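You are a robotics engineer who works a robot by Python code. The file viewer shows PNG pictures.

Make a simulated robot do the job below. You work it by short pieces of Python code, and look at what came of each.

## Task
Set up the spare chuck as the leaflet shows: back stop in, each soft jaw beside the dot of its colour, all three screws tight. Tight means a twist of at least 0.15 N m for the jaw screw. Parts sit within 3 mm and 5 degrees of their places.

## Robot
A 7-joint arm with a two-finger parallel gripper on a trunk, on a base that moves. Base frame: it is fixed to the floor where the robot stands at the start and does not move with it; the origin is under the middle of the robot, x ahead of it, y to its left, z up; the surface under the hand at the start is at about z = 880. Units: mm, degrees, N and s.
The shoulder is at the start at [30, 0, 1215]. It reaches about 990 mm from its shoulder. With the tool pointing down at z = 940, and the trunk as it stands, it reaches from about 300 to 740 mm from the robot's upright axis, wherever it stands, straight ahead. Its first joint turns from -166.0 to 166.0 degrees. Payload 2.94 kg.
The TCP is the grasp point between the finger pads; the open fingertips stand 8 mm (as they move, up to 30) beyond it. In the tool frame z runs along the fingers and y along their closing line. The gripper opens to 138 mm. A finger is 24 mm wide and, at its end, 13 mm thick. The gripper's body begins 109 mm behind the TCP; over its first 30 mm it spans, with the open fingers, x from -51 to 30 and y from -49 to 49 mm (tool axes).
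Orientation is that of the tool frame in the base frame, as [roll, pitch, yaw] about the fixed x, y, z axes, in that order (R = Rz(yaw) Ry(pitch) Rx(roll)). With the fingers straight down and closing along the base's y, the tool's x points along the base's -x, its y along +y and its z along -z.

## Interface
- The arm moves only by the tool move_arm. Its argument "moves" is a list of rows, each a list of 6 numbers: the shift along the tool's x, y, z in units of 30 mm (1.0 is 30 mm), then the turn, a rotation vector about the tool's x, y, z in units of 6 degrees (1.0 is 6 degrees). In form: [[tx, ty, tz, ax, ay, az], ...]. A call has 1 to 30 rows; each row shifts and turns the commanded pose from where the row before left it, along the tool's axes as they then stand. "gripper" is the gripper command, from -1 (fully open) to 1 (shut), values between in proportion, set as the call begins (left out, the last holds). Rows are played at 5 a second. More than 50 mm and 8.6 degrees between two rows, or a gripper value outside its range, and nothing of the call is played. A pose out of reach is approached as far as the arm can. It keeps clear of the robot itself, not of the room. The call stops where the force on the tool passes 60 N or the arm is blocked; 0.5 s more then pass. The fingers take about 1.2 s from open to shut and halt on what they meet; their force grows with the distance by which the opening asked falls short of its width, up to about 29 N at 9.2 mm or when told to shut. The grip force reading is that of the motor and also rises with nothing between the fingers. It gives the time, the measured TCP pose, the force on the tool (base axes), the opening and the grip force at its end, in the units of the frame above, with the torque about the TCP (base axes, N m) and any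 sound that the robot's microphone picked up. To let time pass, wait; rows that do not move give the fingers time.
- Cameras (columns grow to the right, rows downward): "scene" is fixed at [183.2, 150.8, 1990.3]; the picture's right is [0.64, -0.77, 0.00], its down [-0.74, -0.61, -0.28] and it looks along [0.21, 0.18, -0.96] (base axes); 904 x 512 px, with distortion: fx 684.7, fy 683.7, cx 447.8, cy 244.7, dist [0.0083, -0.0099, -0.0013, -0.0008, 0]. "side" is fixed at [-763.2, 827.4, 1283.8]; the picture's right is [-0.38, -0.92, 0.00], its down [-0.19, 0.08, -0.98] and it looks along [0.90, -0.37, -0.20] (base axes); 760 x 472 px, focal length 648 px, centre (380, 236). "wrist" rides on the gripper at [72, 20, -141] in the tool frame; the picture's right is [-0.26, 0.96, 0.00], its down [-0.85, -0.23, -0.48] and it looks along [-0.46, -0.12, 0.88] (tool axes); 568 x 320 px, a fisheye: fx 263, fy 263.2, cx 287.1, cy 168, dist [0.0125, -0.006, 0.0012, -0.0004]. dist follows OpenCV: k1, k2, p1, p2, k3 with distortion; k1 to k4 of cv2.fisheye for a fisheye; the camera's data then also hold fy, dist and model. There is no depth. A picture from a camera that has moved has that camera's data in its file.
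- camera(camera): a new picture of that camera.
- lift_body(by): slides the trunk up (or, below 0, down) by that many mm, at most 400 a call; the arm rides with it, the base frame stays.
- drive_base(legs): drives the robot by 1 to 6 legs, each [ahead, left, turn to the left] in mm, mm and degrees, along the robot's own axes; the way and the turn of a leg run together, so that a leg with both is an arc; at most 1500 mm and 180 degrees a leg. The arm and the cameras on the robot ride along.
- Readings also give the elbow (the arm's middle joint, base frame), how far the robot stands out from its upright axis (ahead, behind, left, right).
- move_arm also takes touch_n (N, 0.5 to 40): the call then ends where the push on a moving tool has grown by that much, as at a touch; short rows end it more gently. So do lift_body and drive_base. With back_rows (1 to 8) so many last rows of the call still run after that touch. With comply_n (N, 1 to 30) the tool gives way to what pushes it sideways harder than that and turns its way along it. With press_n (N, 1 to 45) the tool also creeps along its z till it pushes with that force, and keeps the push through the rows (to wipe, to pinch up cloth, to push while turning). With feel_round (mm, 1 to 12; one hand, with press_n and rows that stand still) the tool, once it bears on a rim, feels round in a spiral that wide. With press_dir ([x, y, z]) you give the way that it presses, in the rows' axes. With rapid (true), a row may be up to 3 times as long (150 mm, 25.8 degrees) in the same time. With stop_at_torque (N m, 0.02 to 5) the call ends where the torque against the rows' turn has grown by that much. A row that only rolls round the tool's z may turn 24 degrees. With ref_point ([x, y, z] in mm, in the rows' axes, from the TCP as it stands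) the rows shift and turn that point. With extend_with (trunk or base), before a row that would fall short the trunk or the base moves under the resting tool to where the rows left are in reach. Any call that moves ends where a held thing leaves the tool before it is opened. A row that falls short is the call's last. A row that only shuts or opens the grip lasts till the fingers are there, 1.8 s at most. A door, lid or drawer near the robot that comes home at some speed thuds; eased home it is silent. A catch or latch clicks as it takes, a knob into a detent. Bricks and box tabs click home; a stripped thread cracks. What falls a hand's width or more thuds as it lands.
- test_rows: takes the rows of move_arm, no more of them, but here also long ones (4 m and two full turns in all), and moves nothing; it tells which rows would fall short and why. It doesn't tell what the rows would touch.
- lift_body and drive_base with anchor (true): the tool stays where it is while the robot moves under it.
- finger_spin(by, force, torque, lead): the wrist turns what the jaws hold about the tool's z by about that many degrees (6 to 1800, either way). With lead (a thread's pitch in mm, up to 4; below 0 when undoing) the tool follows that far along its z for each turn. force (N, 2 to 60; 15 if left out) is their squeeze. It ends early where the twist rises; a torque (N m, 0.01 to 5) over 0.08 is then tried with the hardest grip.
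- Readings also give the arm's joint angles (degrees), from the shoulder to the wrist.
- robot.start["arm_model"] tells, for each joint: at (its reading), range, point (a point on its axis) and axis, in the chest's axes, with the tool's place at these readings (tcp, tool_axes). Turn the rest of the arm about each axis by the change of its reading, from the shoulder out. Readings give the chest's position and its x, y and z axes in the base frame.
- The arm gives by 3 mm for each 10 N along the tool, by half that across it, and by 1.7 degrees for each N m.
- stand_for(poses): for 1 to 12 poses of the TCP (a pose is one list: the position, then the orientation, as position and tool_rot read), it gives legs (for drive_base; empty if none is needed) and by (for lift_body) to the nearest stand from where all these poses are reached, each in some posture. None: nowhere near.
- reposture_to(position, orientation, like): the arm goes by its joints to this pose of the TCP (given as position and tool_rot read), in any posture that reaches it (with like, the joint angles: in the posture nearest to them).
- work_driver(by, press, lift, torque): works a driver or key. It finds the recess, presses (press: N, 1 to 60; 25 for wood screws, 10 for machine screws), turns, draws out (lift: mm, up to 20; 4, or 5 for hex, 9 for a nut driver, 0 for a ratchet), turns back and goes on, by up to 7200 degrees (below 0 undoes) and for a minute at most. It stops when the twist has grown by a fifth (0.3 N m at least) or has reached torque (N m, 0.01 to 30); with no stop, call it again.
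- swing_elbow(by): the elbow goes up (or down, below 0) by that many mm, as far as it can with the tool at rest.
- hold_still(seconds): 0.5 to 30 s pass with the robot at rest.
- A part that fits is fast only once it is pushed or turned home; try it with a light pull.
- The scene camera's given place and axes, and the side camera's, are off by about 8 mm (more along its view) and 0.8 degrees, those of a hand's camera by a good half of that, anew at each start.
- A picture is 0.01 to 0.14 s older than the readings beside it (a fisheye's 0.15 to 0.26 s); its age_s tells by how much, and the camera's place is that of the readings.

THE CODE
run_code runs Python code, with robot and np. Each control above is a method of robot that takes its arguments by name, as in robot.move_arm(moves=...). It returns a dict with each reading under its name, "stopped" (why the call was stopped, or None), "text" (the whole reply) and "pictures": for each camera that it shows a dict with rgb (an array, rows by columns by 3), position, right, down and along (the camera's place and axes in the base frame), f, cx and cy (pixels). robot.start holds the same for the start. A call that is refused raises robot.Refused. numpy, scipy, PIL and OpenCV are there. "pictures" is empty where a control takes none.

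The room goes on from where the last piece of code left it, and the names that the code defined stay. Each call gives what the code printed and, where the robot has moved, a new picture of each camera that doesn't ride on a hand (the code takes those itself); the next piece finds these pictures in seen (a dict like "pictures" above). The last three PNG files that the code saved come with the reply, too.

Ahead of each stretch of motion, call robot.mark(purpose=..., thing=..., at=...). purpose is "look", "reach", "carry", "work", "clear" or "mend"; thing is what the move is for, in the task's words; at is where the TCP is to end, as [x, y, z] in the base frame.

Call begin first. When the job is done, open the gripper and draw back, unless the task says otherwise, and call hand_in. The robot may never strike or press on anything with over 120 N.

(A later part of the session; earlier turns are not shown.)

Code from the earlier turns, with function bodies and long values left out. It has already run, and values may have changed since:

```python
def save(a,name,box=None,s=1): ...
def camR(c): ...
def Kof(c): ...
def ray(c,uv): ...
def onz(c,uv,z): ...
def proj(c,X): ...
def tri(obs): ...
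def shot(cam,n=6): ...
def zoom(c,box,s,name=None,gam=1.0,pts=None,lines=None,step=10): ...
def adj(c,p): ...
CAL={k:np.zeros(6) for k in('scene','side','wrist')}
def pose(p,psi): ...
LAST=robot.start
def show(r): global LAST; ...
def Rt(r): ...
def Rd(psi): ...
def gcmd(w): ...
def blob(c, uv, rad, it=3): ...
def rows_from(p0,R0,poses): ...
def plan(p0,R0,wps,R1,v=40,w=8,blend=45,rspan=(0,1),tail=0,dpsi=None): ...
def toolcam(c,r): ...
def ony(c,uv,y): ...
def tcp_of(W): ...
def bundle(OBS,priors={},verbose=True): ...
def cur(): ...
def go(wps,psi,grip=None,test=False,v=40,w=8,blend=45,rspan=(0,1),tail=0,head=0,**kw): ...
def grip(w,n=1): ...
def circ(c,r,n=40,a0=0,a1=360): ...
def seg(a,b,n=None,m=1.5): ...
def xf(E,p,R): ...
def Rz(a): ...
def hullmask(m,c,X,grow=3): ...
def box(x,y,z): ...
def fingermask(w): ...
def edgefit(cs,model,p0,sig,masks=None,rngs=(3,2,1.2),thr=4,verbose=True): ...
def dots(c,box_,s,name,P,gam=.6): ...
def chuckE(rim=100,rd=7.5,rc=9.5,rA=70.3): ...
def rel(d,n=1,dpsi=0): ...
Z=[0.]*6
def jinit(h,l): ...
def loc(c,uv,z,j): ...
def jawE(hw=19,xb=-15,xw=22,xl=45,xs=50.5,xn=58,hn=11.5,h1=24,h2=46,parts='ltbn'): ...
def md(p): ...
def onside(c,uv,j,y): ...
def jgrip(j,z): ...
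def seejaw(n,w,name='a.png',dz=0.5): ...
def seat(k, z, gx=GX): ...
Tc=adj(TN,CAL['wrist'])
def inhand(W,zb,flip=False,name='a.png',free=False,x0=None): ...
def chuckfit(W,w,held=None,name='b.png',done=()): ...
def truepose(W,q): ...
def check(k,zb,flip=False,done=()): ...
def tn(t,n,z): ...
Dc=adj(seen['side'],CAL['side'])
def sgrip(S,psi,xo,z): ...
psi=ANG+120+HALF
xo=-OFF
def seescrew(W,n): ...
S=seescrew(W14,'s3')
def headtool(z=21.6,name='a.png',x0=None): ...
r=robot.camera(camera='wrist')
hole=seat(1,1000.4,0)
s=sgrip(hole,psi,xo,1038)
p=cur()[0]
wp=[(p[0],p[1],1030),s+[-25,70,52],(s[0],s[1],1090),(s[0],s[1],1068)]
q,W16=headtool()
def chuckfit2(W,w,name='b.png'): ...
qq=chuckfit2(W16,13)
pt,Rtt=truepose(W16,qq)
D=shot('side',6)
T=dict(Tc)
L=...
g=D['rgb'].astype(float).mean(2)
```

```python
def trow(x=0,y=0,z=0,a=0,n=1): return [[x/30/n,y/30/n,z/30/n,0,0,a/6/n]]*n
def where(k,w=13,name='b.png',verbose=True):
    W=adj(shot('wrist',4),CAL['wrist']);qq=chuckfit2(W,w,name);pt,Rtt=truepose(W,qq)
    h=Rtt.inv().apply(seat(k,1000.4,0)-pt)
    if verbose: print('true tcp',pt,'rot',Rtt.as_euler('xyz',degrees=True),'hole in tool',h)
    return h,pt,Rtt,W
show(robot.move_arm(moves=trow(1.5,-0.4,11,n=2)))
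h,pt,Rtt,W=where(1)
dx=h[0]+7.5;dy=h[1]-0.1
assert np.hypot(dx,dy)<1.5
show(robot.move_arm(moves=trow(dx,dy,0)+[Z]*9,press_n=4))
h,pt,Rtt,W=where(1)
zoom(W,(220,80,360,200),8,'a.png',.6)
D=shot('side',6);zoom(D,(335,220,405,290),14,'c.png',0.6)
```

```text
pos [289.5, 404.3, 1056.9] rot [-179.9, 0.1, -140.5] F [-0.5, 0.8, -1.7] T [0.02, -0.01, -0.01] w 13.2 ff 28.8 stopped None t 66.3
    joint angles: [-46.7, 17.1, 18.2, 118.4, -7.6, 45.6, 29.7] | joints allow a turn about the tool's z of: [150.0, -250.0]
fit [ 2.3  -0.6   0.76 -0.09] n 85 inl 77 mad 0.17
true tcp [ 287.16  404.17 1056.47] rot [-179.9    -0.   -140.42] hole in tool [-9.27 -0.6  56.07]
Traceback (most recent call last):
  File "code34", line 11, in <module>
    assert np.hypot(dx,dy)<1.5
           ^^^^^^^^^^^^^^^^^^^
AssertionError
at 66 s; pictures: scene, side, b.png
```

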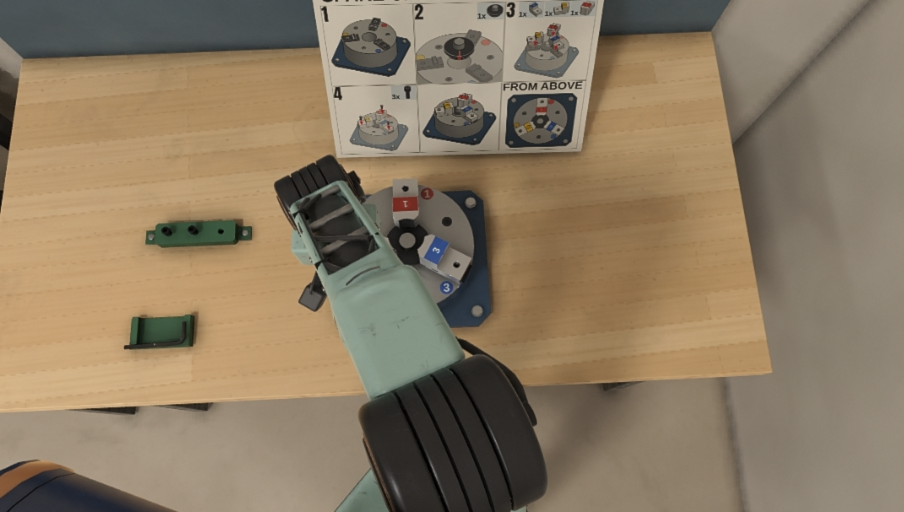

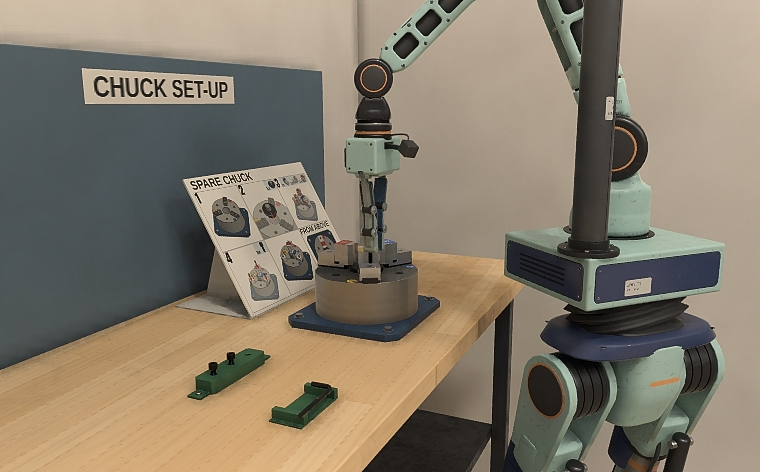

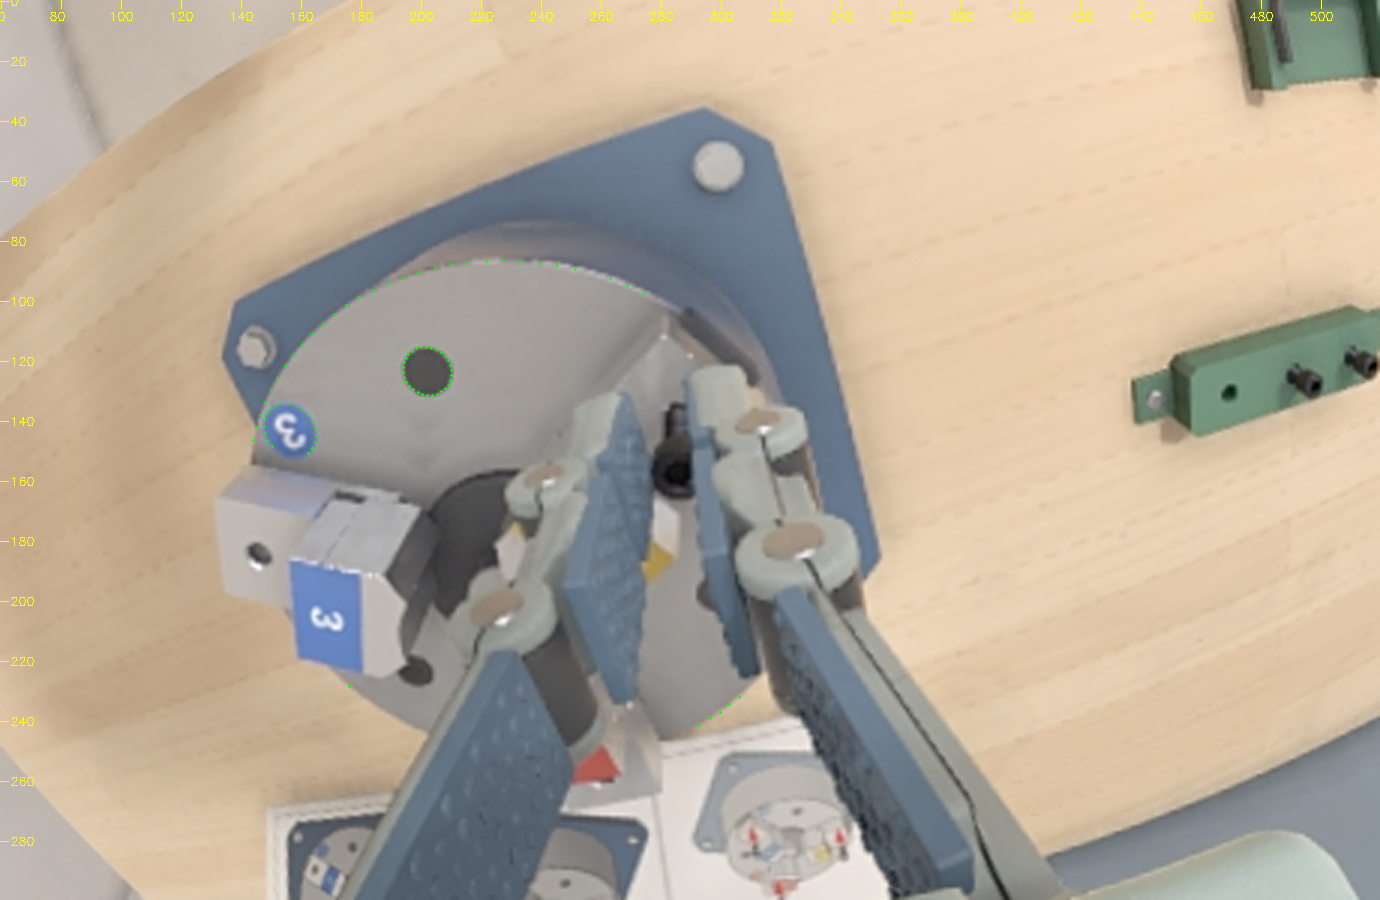

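```python
D=shot('side',8);zoom(D,(335,220,405,290),14,'c.png',0.6,pts=[proj(Dc,hole),proj(Dc,hole+[0,0,20])])
g=D['rgb'].astype(float).mean(2)
for v in range(253,263):
    row=g[v,365:376];w=np.clip(np.median(row[[0,1,-1,-2]])-row,0,None);print(v,(w@np.arange(365,376)/w.sum()).round(2),w.max().round())
print(proj(Dc,pt+Rtt.apply([[-7.8,.1,32],[-7.8,.1,51.5]])),proj(Dc,hole))
T=dict(Tc);T['rgb']=W['rgb']
zoom(T,(255,110,315,175),16,'a.png',.6,lines=[proj(Tc,circ(h,5.5,40)[:,:3])])
```

```text
253 369.89 87.0
254 369.76 86.0
255 369.85 86.0
256 369.84 87.0
257 369.93 85.0
258 369.85 86.0
259 369.99 82.0
260 369.85 82.0
261 369.96 80.0
262 369.84 74.0
[[369.53 252.47]
 [369.62 262.93]] [369.11 265.2 ]
at 66 s; pictures: c.png, a.png
```

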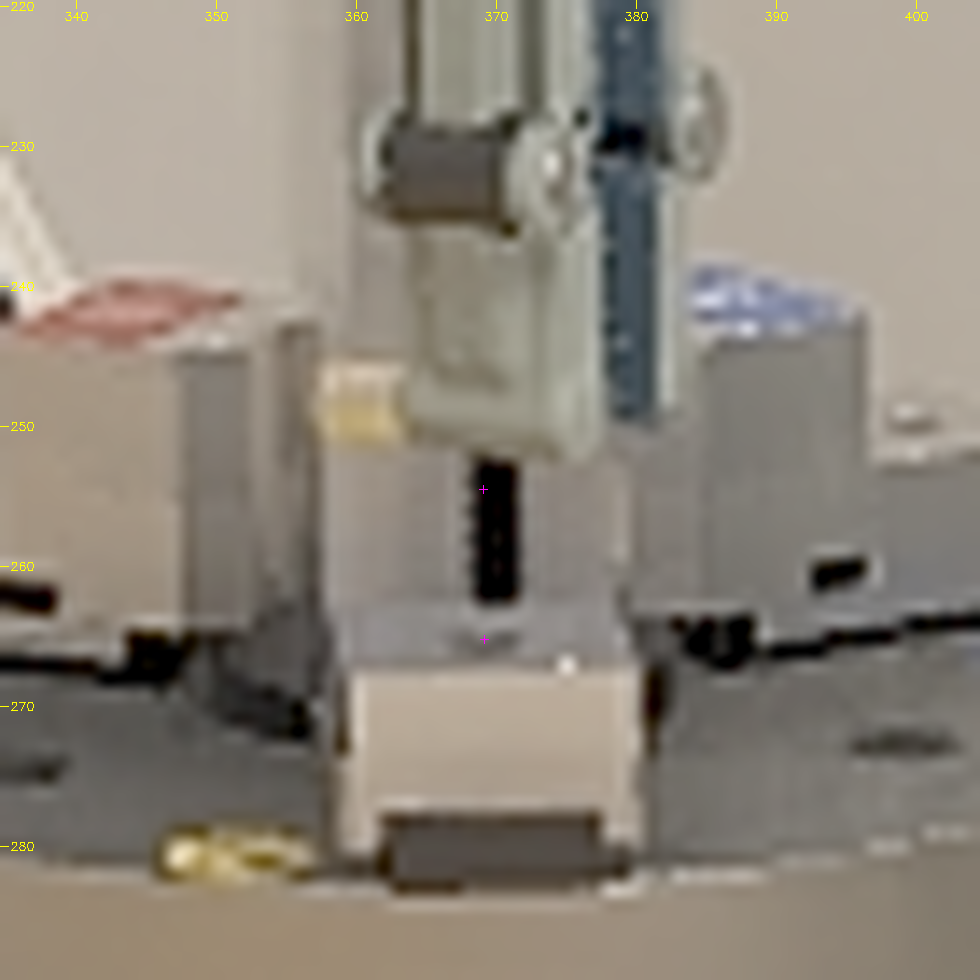

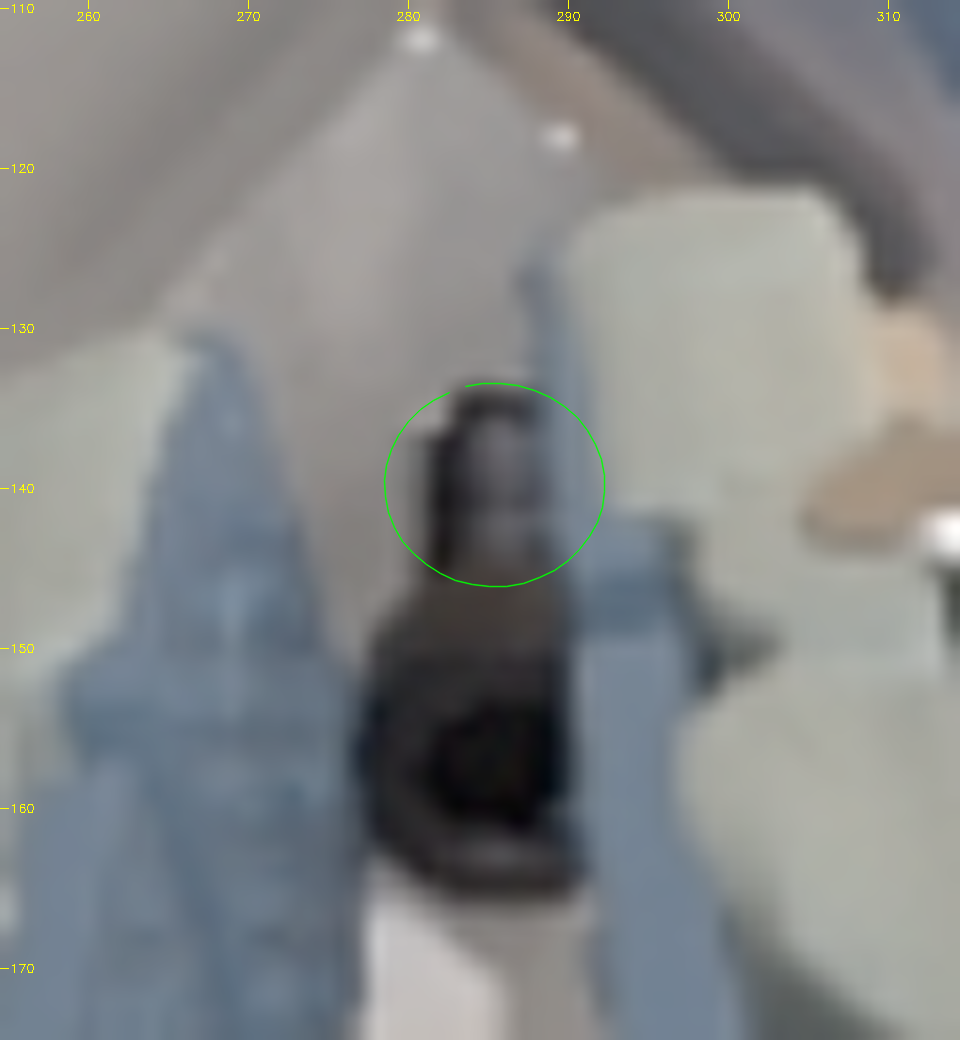

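```python
show(robot.move_arm(moves=trow(-1.3,-0.5,0)+[Z]*9,press_n=4))
h,pt,Rtt,W=where(1)
zoom(W,(220,80,360,200),8,'a.png',.6)
D=shot('side',6);zoom(D,(335,220,405,290),14,'c.png',0.6)
```

```text
pos [290.2, 404.6, 1043.7] rot [-179.9, 0.1, -140.5] F [0.7, -0.3, -0.9] T [0.01, -0.01, 0.0] w 13.2 ff 29.2 stopped None t 68.7
    mean force: [-0.02, -0.04, -0.13] | joint angles: [-47.0, 18.8, 17.8, 118.9, -8.5, 43.4, 30.4] | joints allow a turn about the tool's z of: [180.0, -250.0]
fit [ 2.15 -0.1  -0.34  0.05] n 84 inl 75 mad 0.12
true tcp [ 288.6   404.99 1042.62] rot [-179.91    0.04 -140.54] hole in tool [-7.61 -0.33 42.22]
at 69 s; pictures: scene, side, b.png, a.png, c.png
```

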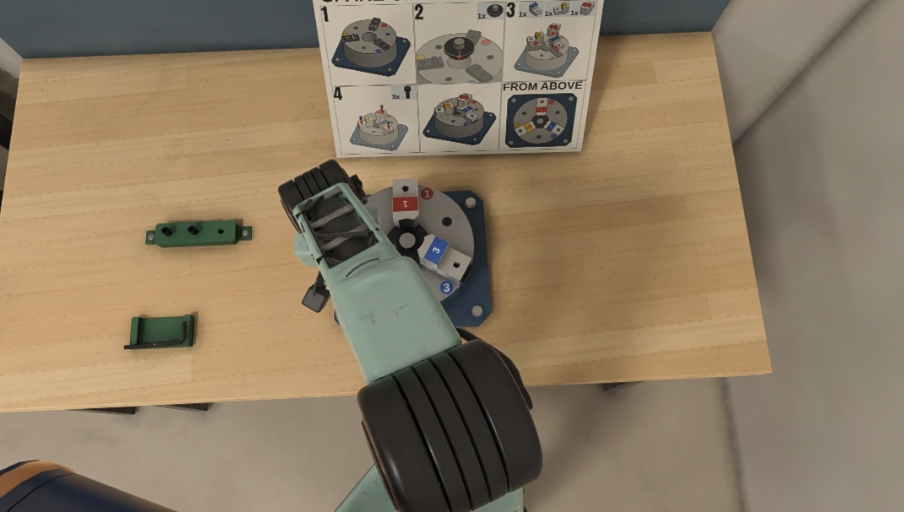

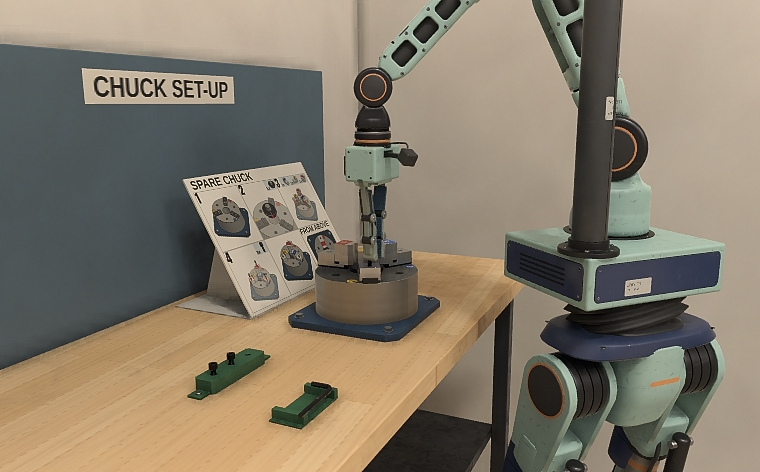

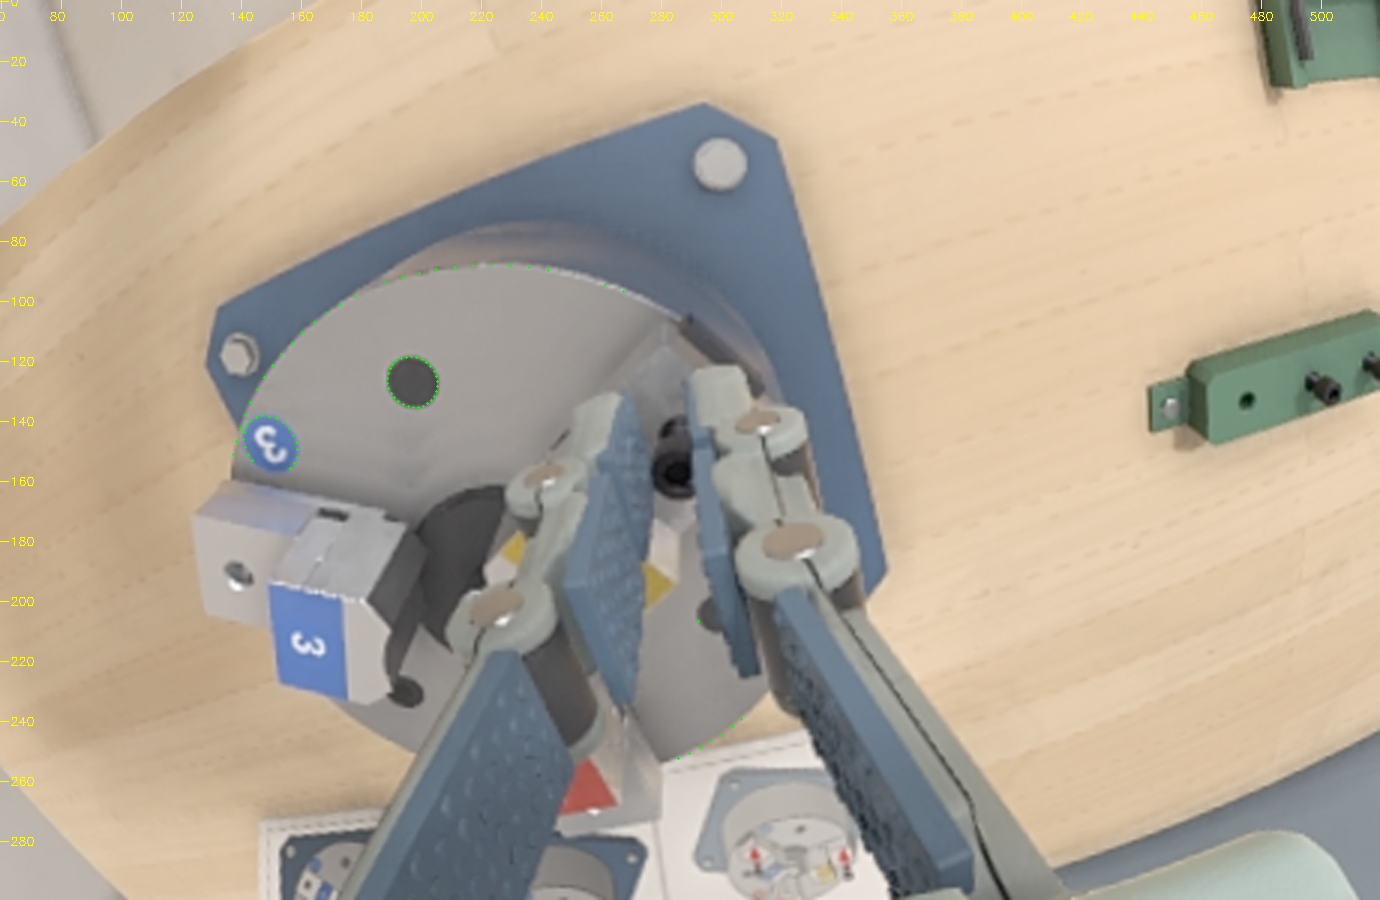

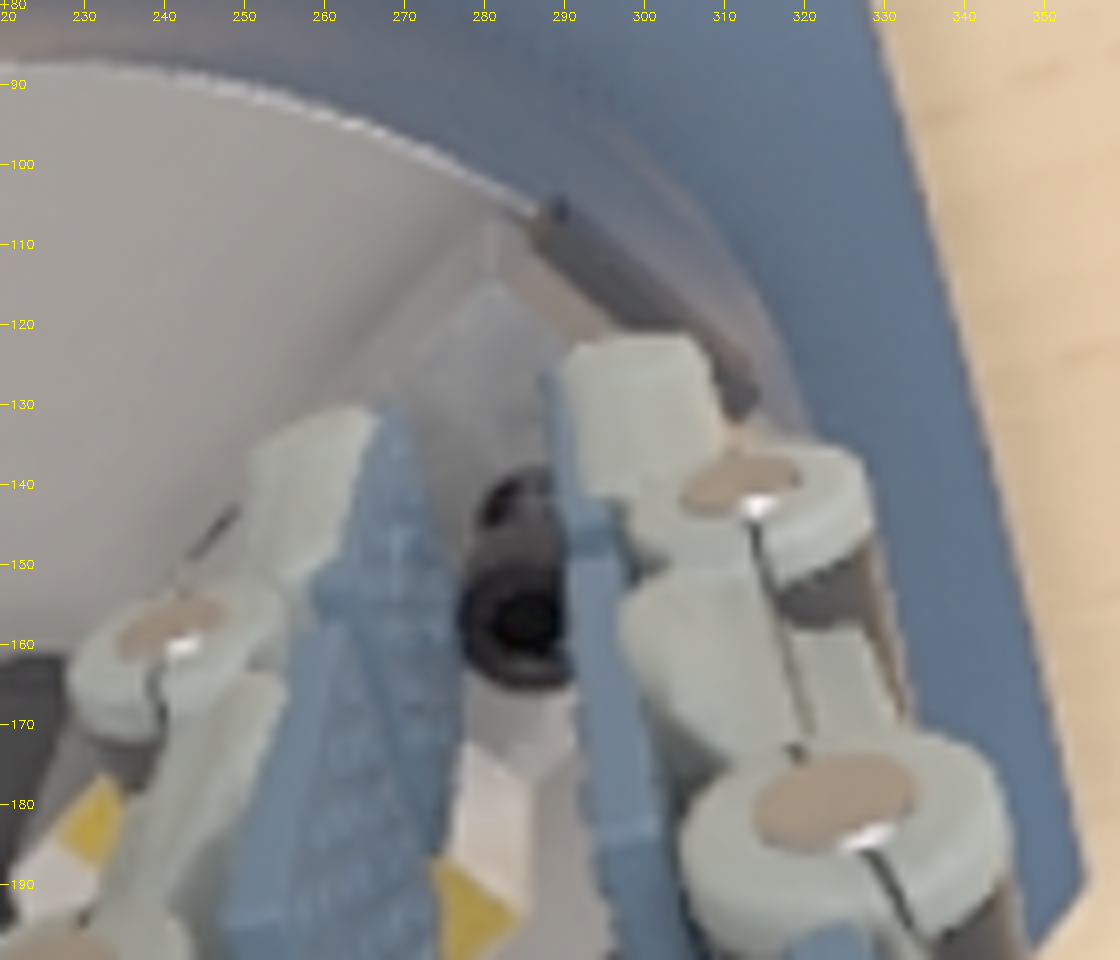

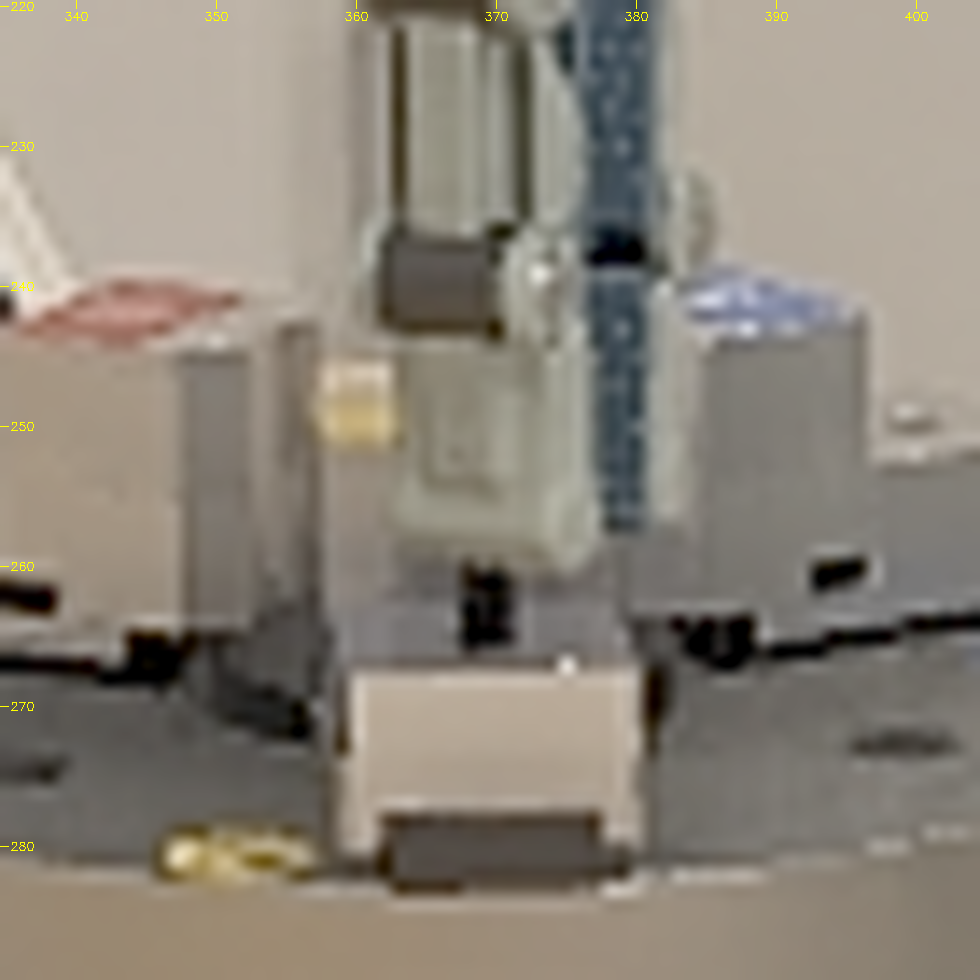

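```python
show(robot.move_arm(moves=trow(0,-0.3,4,n=2)+[Z]*5,press_n=5))
h,pt,Rtt,W=where(1)
zoom(W,(220,80,360,200),8,'a.png',.6)
D=shot('side',6);zoom(D,(335,220,405,290),14,'c.png',0.6)
```

```text
pos [290.9, 403.8, 1032.4] rot [-179.9, 0.2, -140.5] F [-0.5, -1.0, 5.3] T [0.03, -0.02, -0.04] w 13.2 ff 28.6 stopped None t 70.3
    mean force: [0.4, -0.4, 3.32] | joint angles: [-47.3, 19.9, 17.5, 119.3, -9.1, 41.9, 30.9] | joints allow a turn about the tool's z of: [180.0, -250.0]
fit [ 0.91 -1.24  1.51  0.02] n 92 inl 85 mad 0.21
true tcp [ 289.29  404.99 1032.04] rot [-179.86    0.16 -140.6 ] hole in tool [-7.01  0.13 31.66]
at 70 s; pictures: scene, side, b.png, a.png, c.png
```

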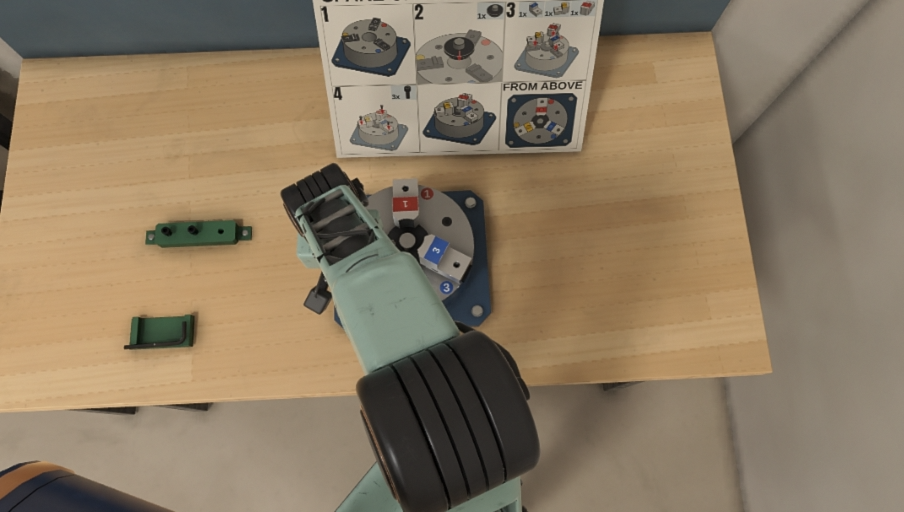

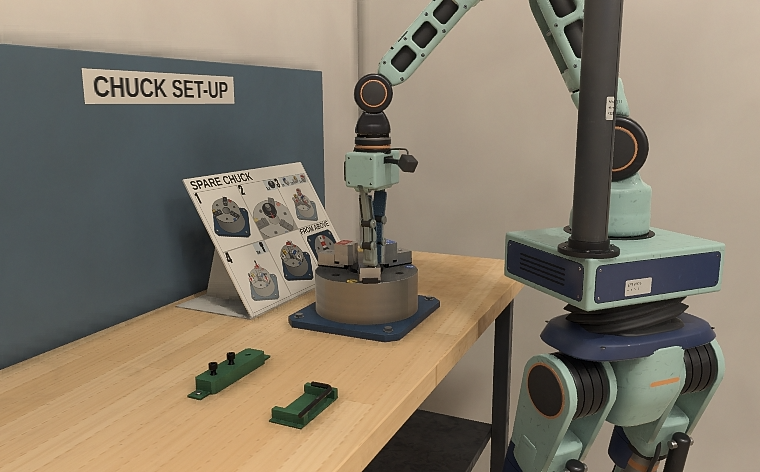

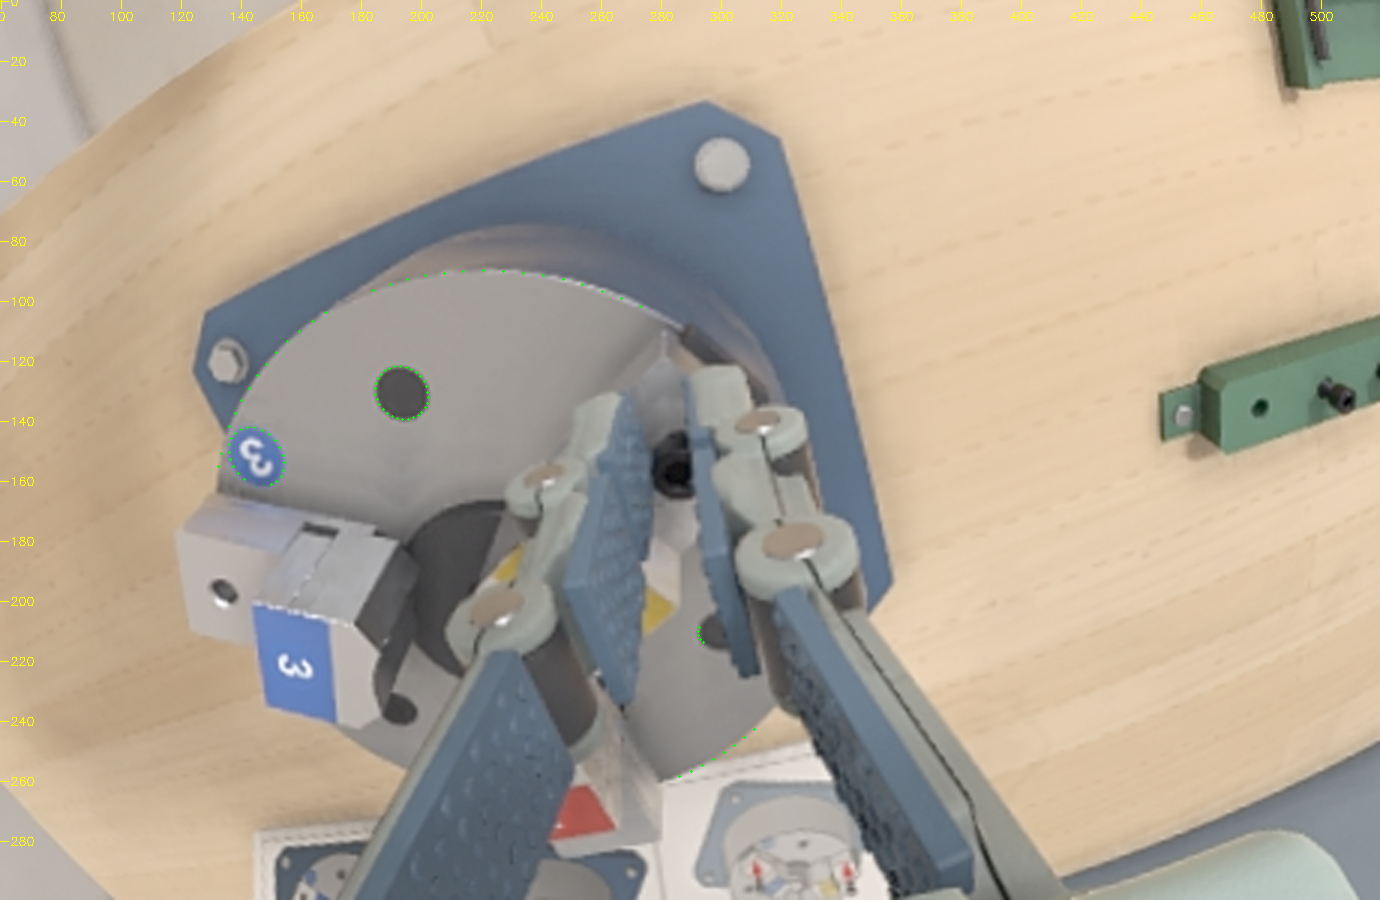

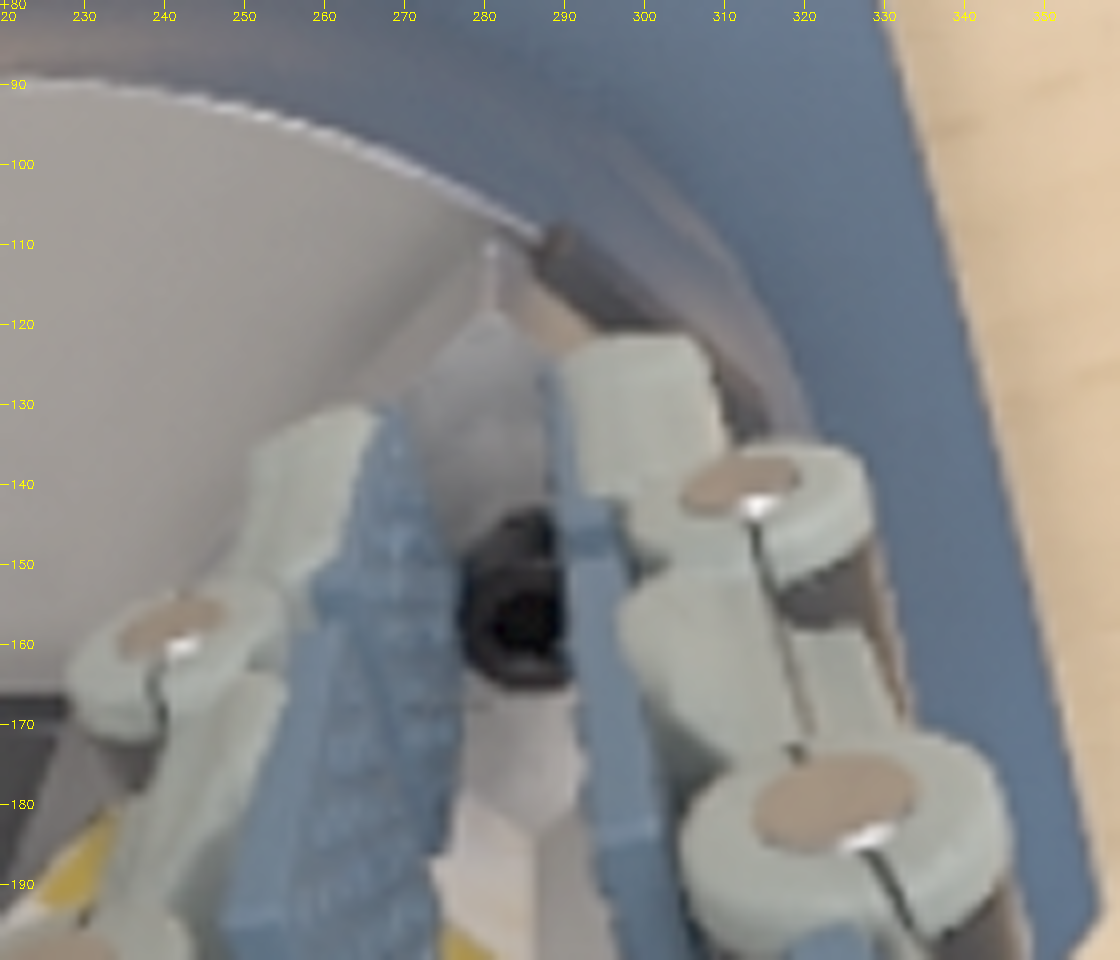

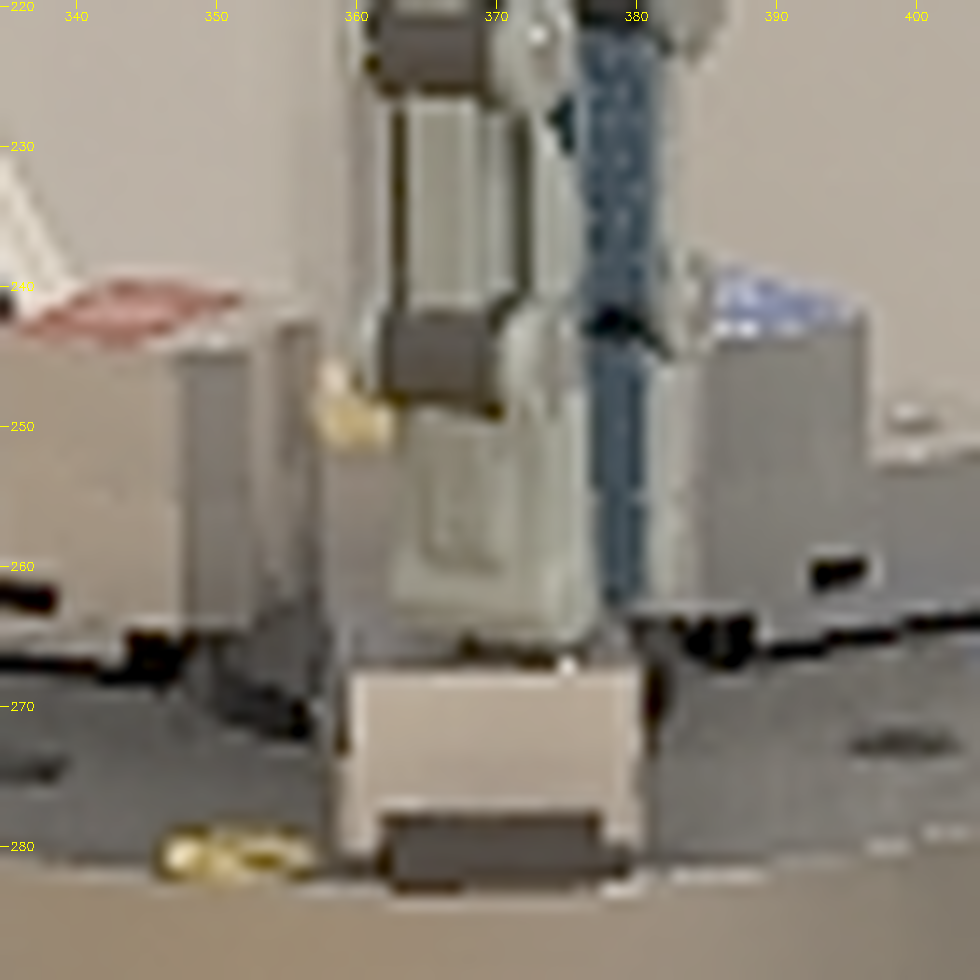

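```python
robot.mark(purpose='work',thing='first jaw screw',at=pt.round(1).tolist())
RX=-7.4
def turn(a,n,dz=0,**kw):
    rows=trow(a=a,n=n)
    if dz: rows=trow(z=dz)+rows
    return show(robot.move_arm(moves=rows,ref_point=[RX,0.1,0],**kw))
try:
    turn(114,7,stop_at_torque=0.25)
except robot.Refused as ex:
    print(ex); turn(114,14,stop_at_torque=0.25)
h,pt,Rtt,W=where(1)
zoom(W,(220,80,360,200),8,'a.png',.6)
D=shot('side',6);zoom(D,(335,220,405,290),14,'c.png',0.6)
```

```text
row 1 steps farther than a row can; nothing moved
pos [295.0, 416.7, 1032.1] rot [179.8, -0.3, 105.7] F [2.6, 1.5, 2.7] T [-0.01, -0.01, 0.03] w 13.2 ff 29.1 stopped None t 73.6
    joint angles: [-67.7, 20.7, -5.8, 117.0, 3.1, 42.1, 134.1] | joints allow a turn about the tool's z of: [60.0, -360.0]
fit [ 2.07 -0.65  1.31 -0.76] n 108 inl 99 mad 0.12
true tcp [ 292.23  415.84 1031.89] rot [179.73  -0.33 106.43] hole in tool [-6.94  0.48 31.45]
at 74 s; pictures: scene, side, b.png, a.png, c.png
```

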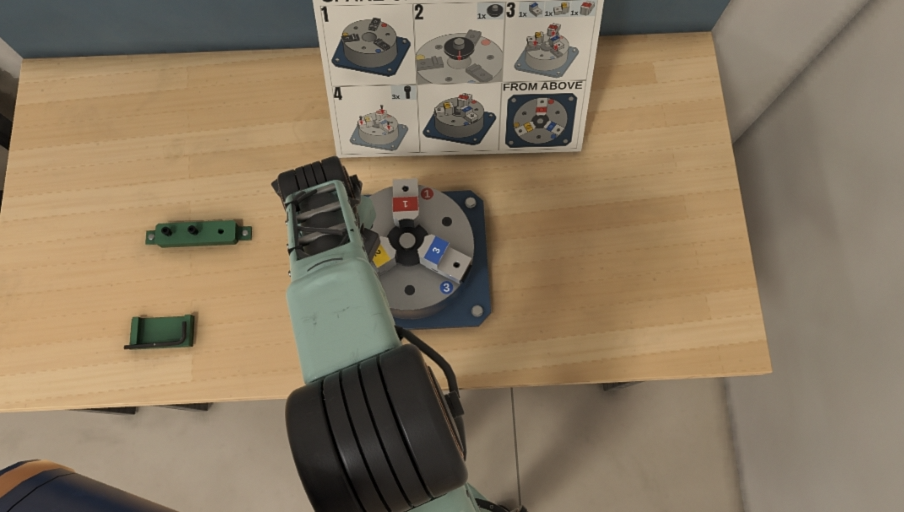

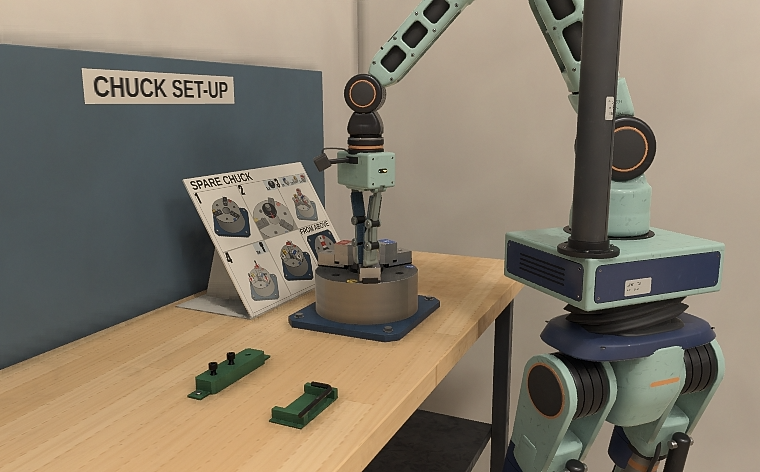

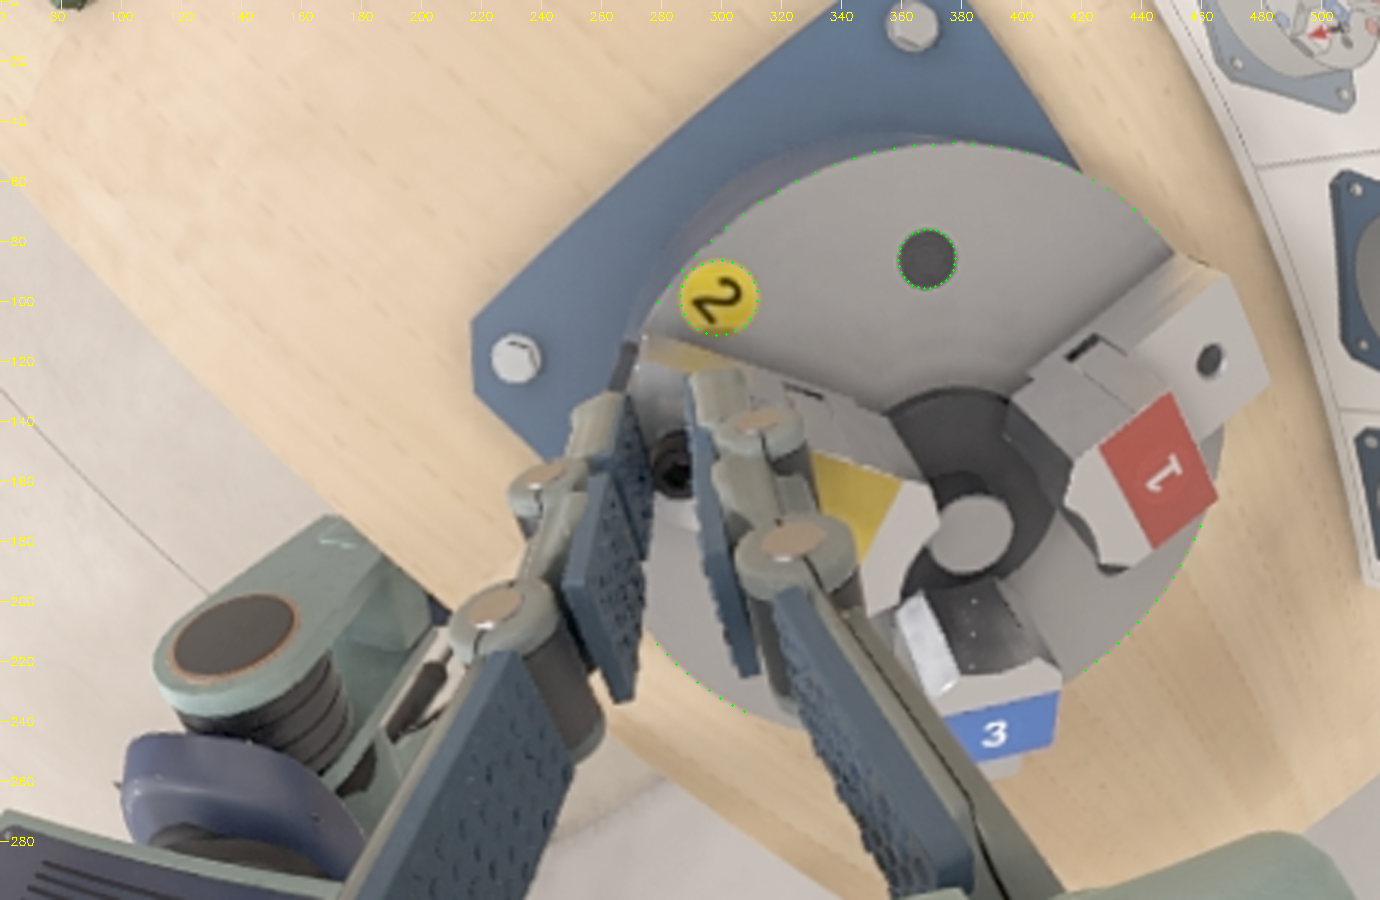

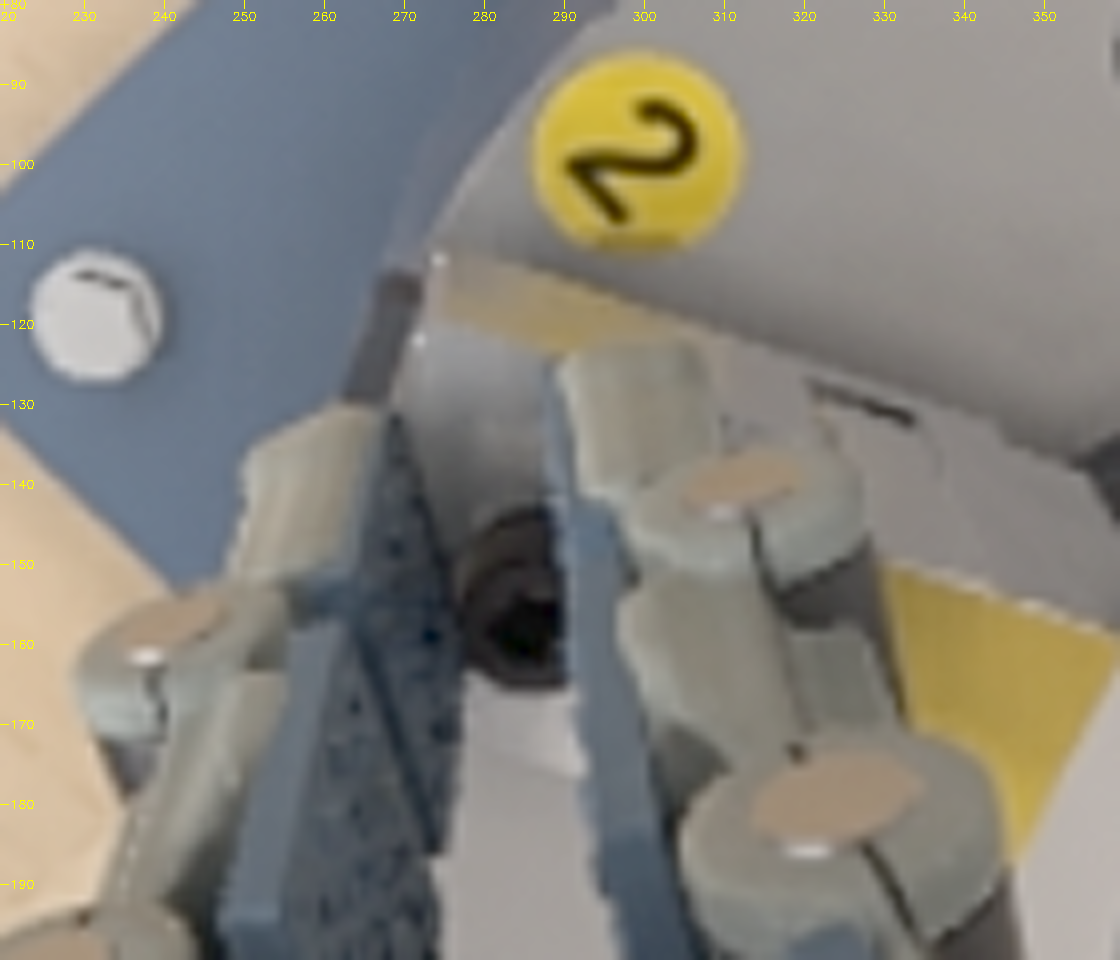

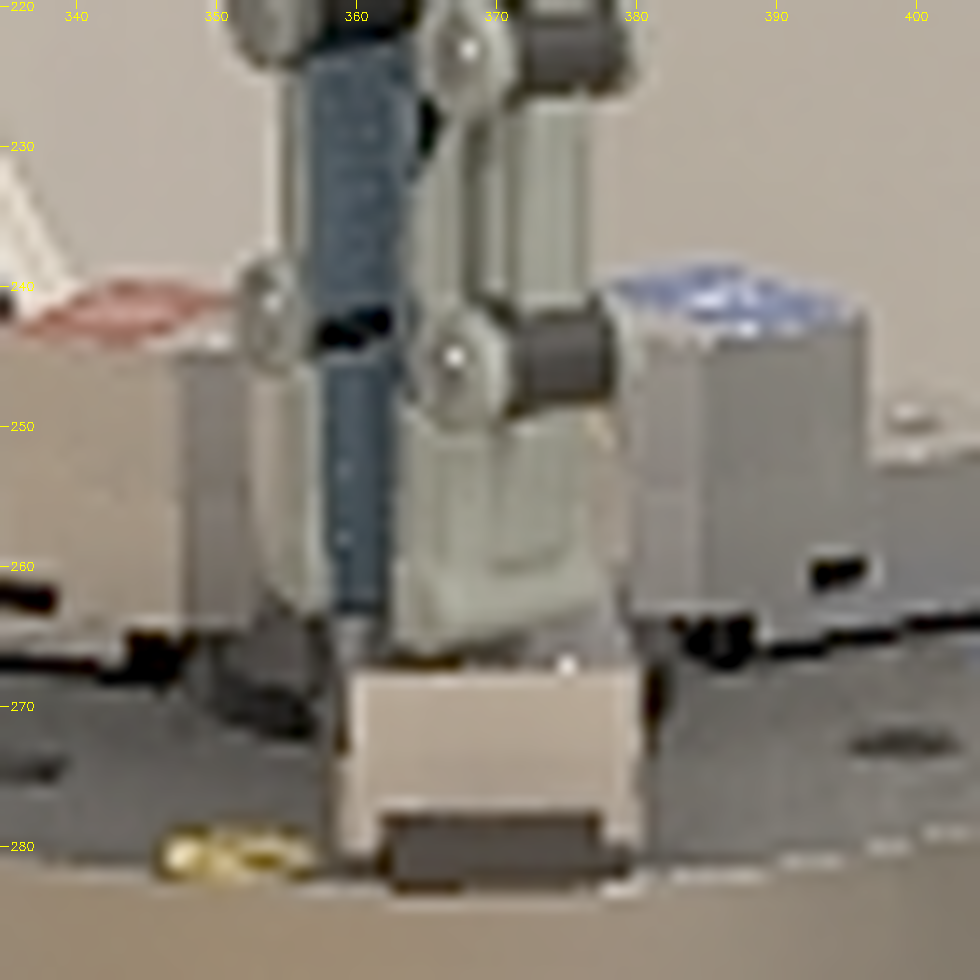

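```python
def back(a=114,dz=0,dx=0,dy=0,w=18):
    n=int(np.ceil(abs(a)/8.5));rows=trow(a=-a,n=n)
    rows=[list(r) for r in rows];rows[0][:3]=[dx/30,dy/30,dz/30]
    return show(robot.move_arm(moves=[Z]+rows,ref_point=[RX,0.1,0],gripper=gcmd(w)))
def twist(r):
    arm=Rt(r).apply([RX,0.1,26])/1000
    return float((np.array(r['ft_torque'])-np.cross(arm,r['ft_force']))[2])
def fwd(a=114,tq=0.25,dz=0.4):
    n=int(np.ceil(abs(a)/8.5))
    r=show(robot.move_arm(moves=[Z]+trow(z=dz,a=a,n=n),ref_point=[RX,0.1,0],gripper=1,stop_at_torque=tq))
    print('    twist',round(twist(r),3));return r
back(dz=-1.3)
h,pt,Rtt,W=where(1,18)
zoom(W,(240,110,330,190),10,'a.png',.5)
assert np.hypot(h[0]-RX,h[1])<1.5 and np.linalg.norm(LAST['ft_force'])<4
fwd()
h,pt,Rtt,W=where(1)
zoom(W,(240,110,330,190),10,'c.png',.5)
```

```text
pos [291.2, 403.3, 1031.9] rot [179.7, 0.1, -140.1] F [-0.1, -0.2, -0.8] T [-0.01, 0.0, 0.0] w 17.7 ff 0.1 stopped None t 77.2
    joint angles: [-46.7, 19.9, 17.9, 119.4, -8.9, 41.8, 30.1] | joints allow a turn about the tool's z of: [180.0, -250.0]
fit [2.85 2.12 1.77 1.65] n 95 inl 84 mad 0.18
true tcp [ 288.62  405.08 1031.14] rot [ 179.81    0.06 -141.75] hole in tool [-7.54 -0.39 30.75]
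pos [296.1, 416.3, 1032.8] rot [180.0, -0.2, 105.7] F [1.1, 2.5, -0.3] T [0.04, -0.02, 0.05] w 13.1 ff 28.5 stopped None t 81.0
    joint angles: [-67.2, 20.8, -5.4, 116.9, 3.0, 42.2, 134.1] | joints allow a turn about the tool's z of: [60.0, -360.0]
    twist 0.037
fit [ 1.19 -3.6   1.75 -0.72] n 70 inl 62 mad 0.23
true tcp [ 293.62  419.87 1030.91] rot [179.98  -0.19 106.35] hole in tool [-10.33  -1.83  30.47]
at 81 s; pictures: scene, side, a.png, b.png, c.png
```

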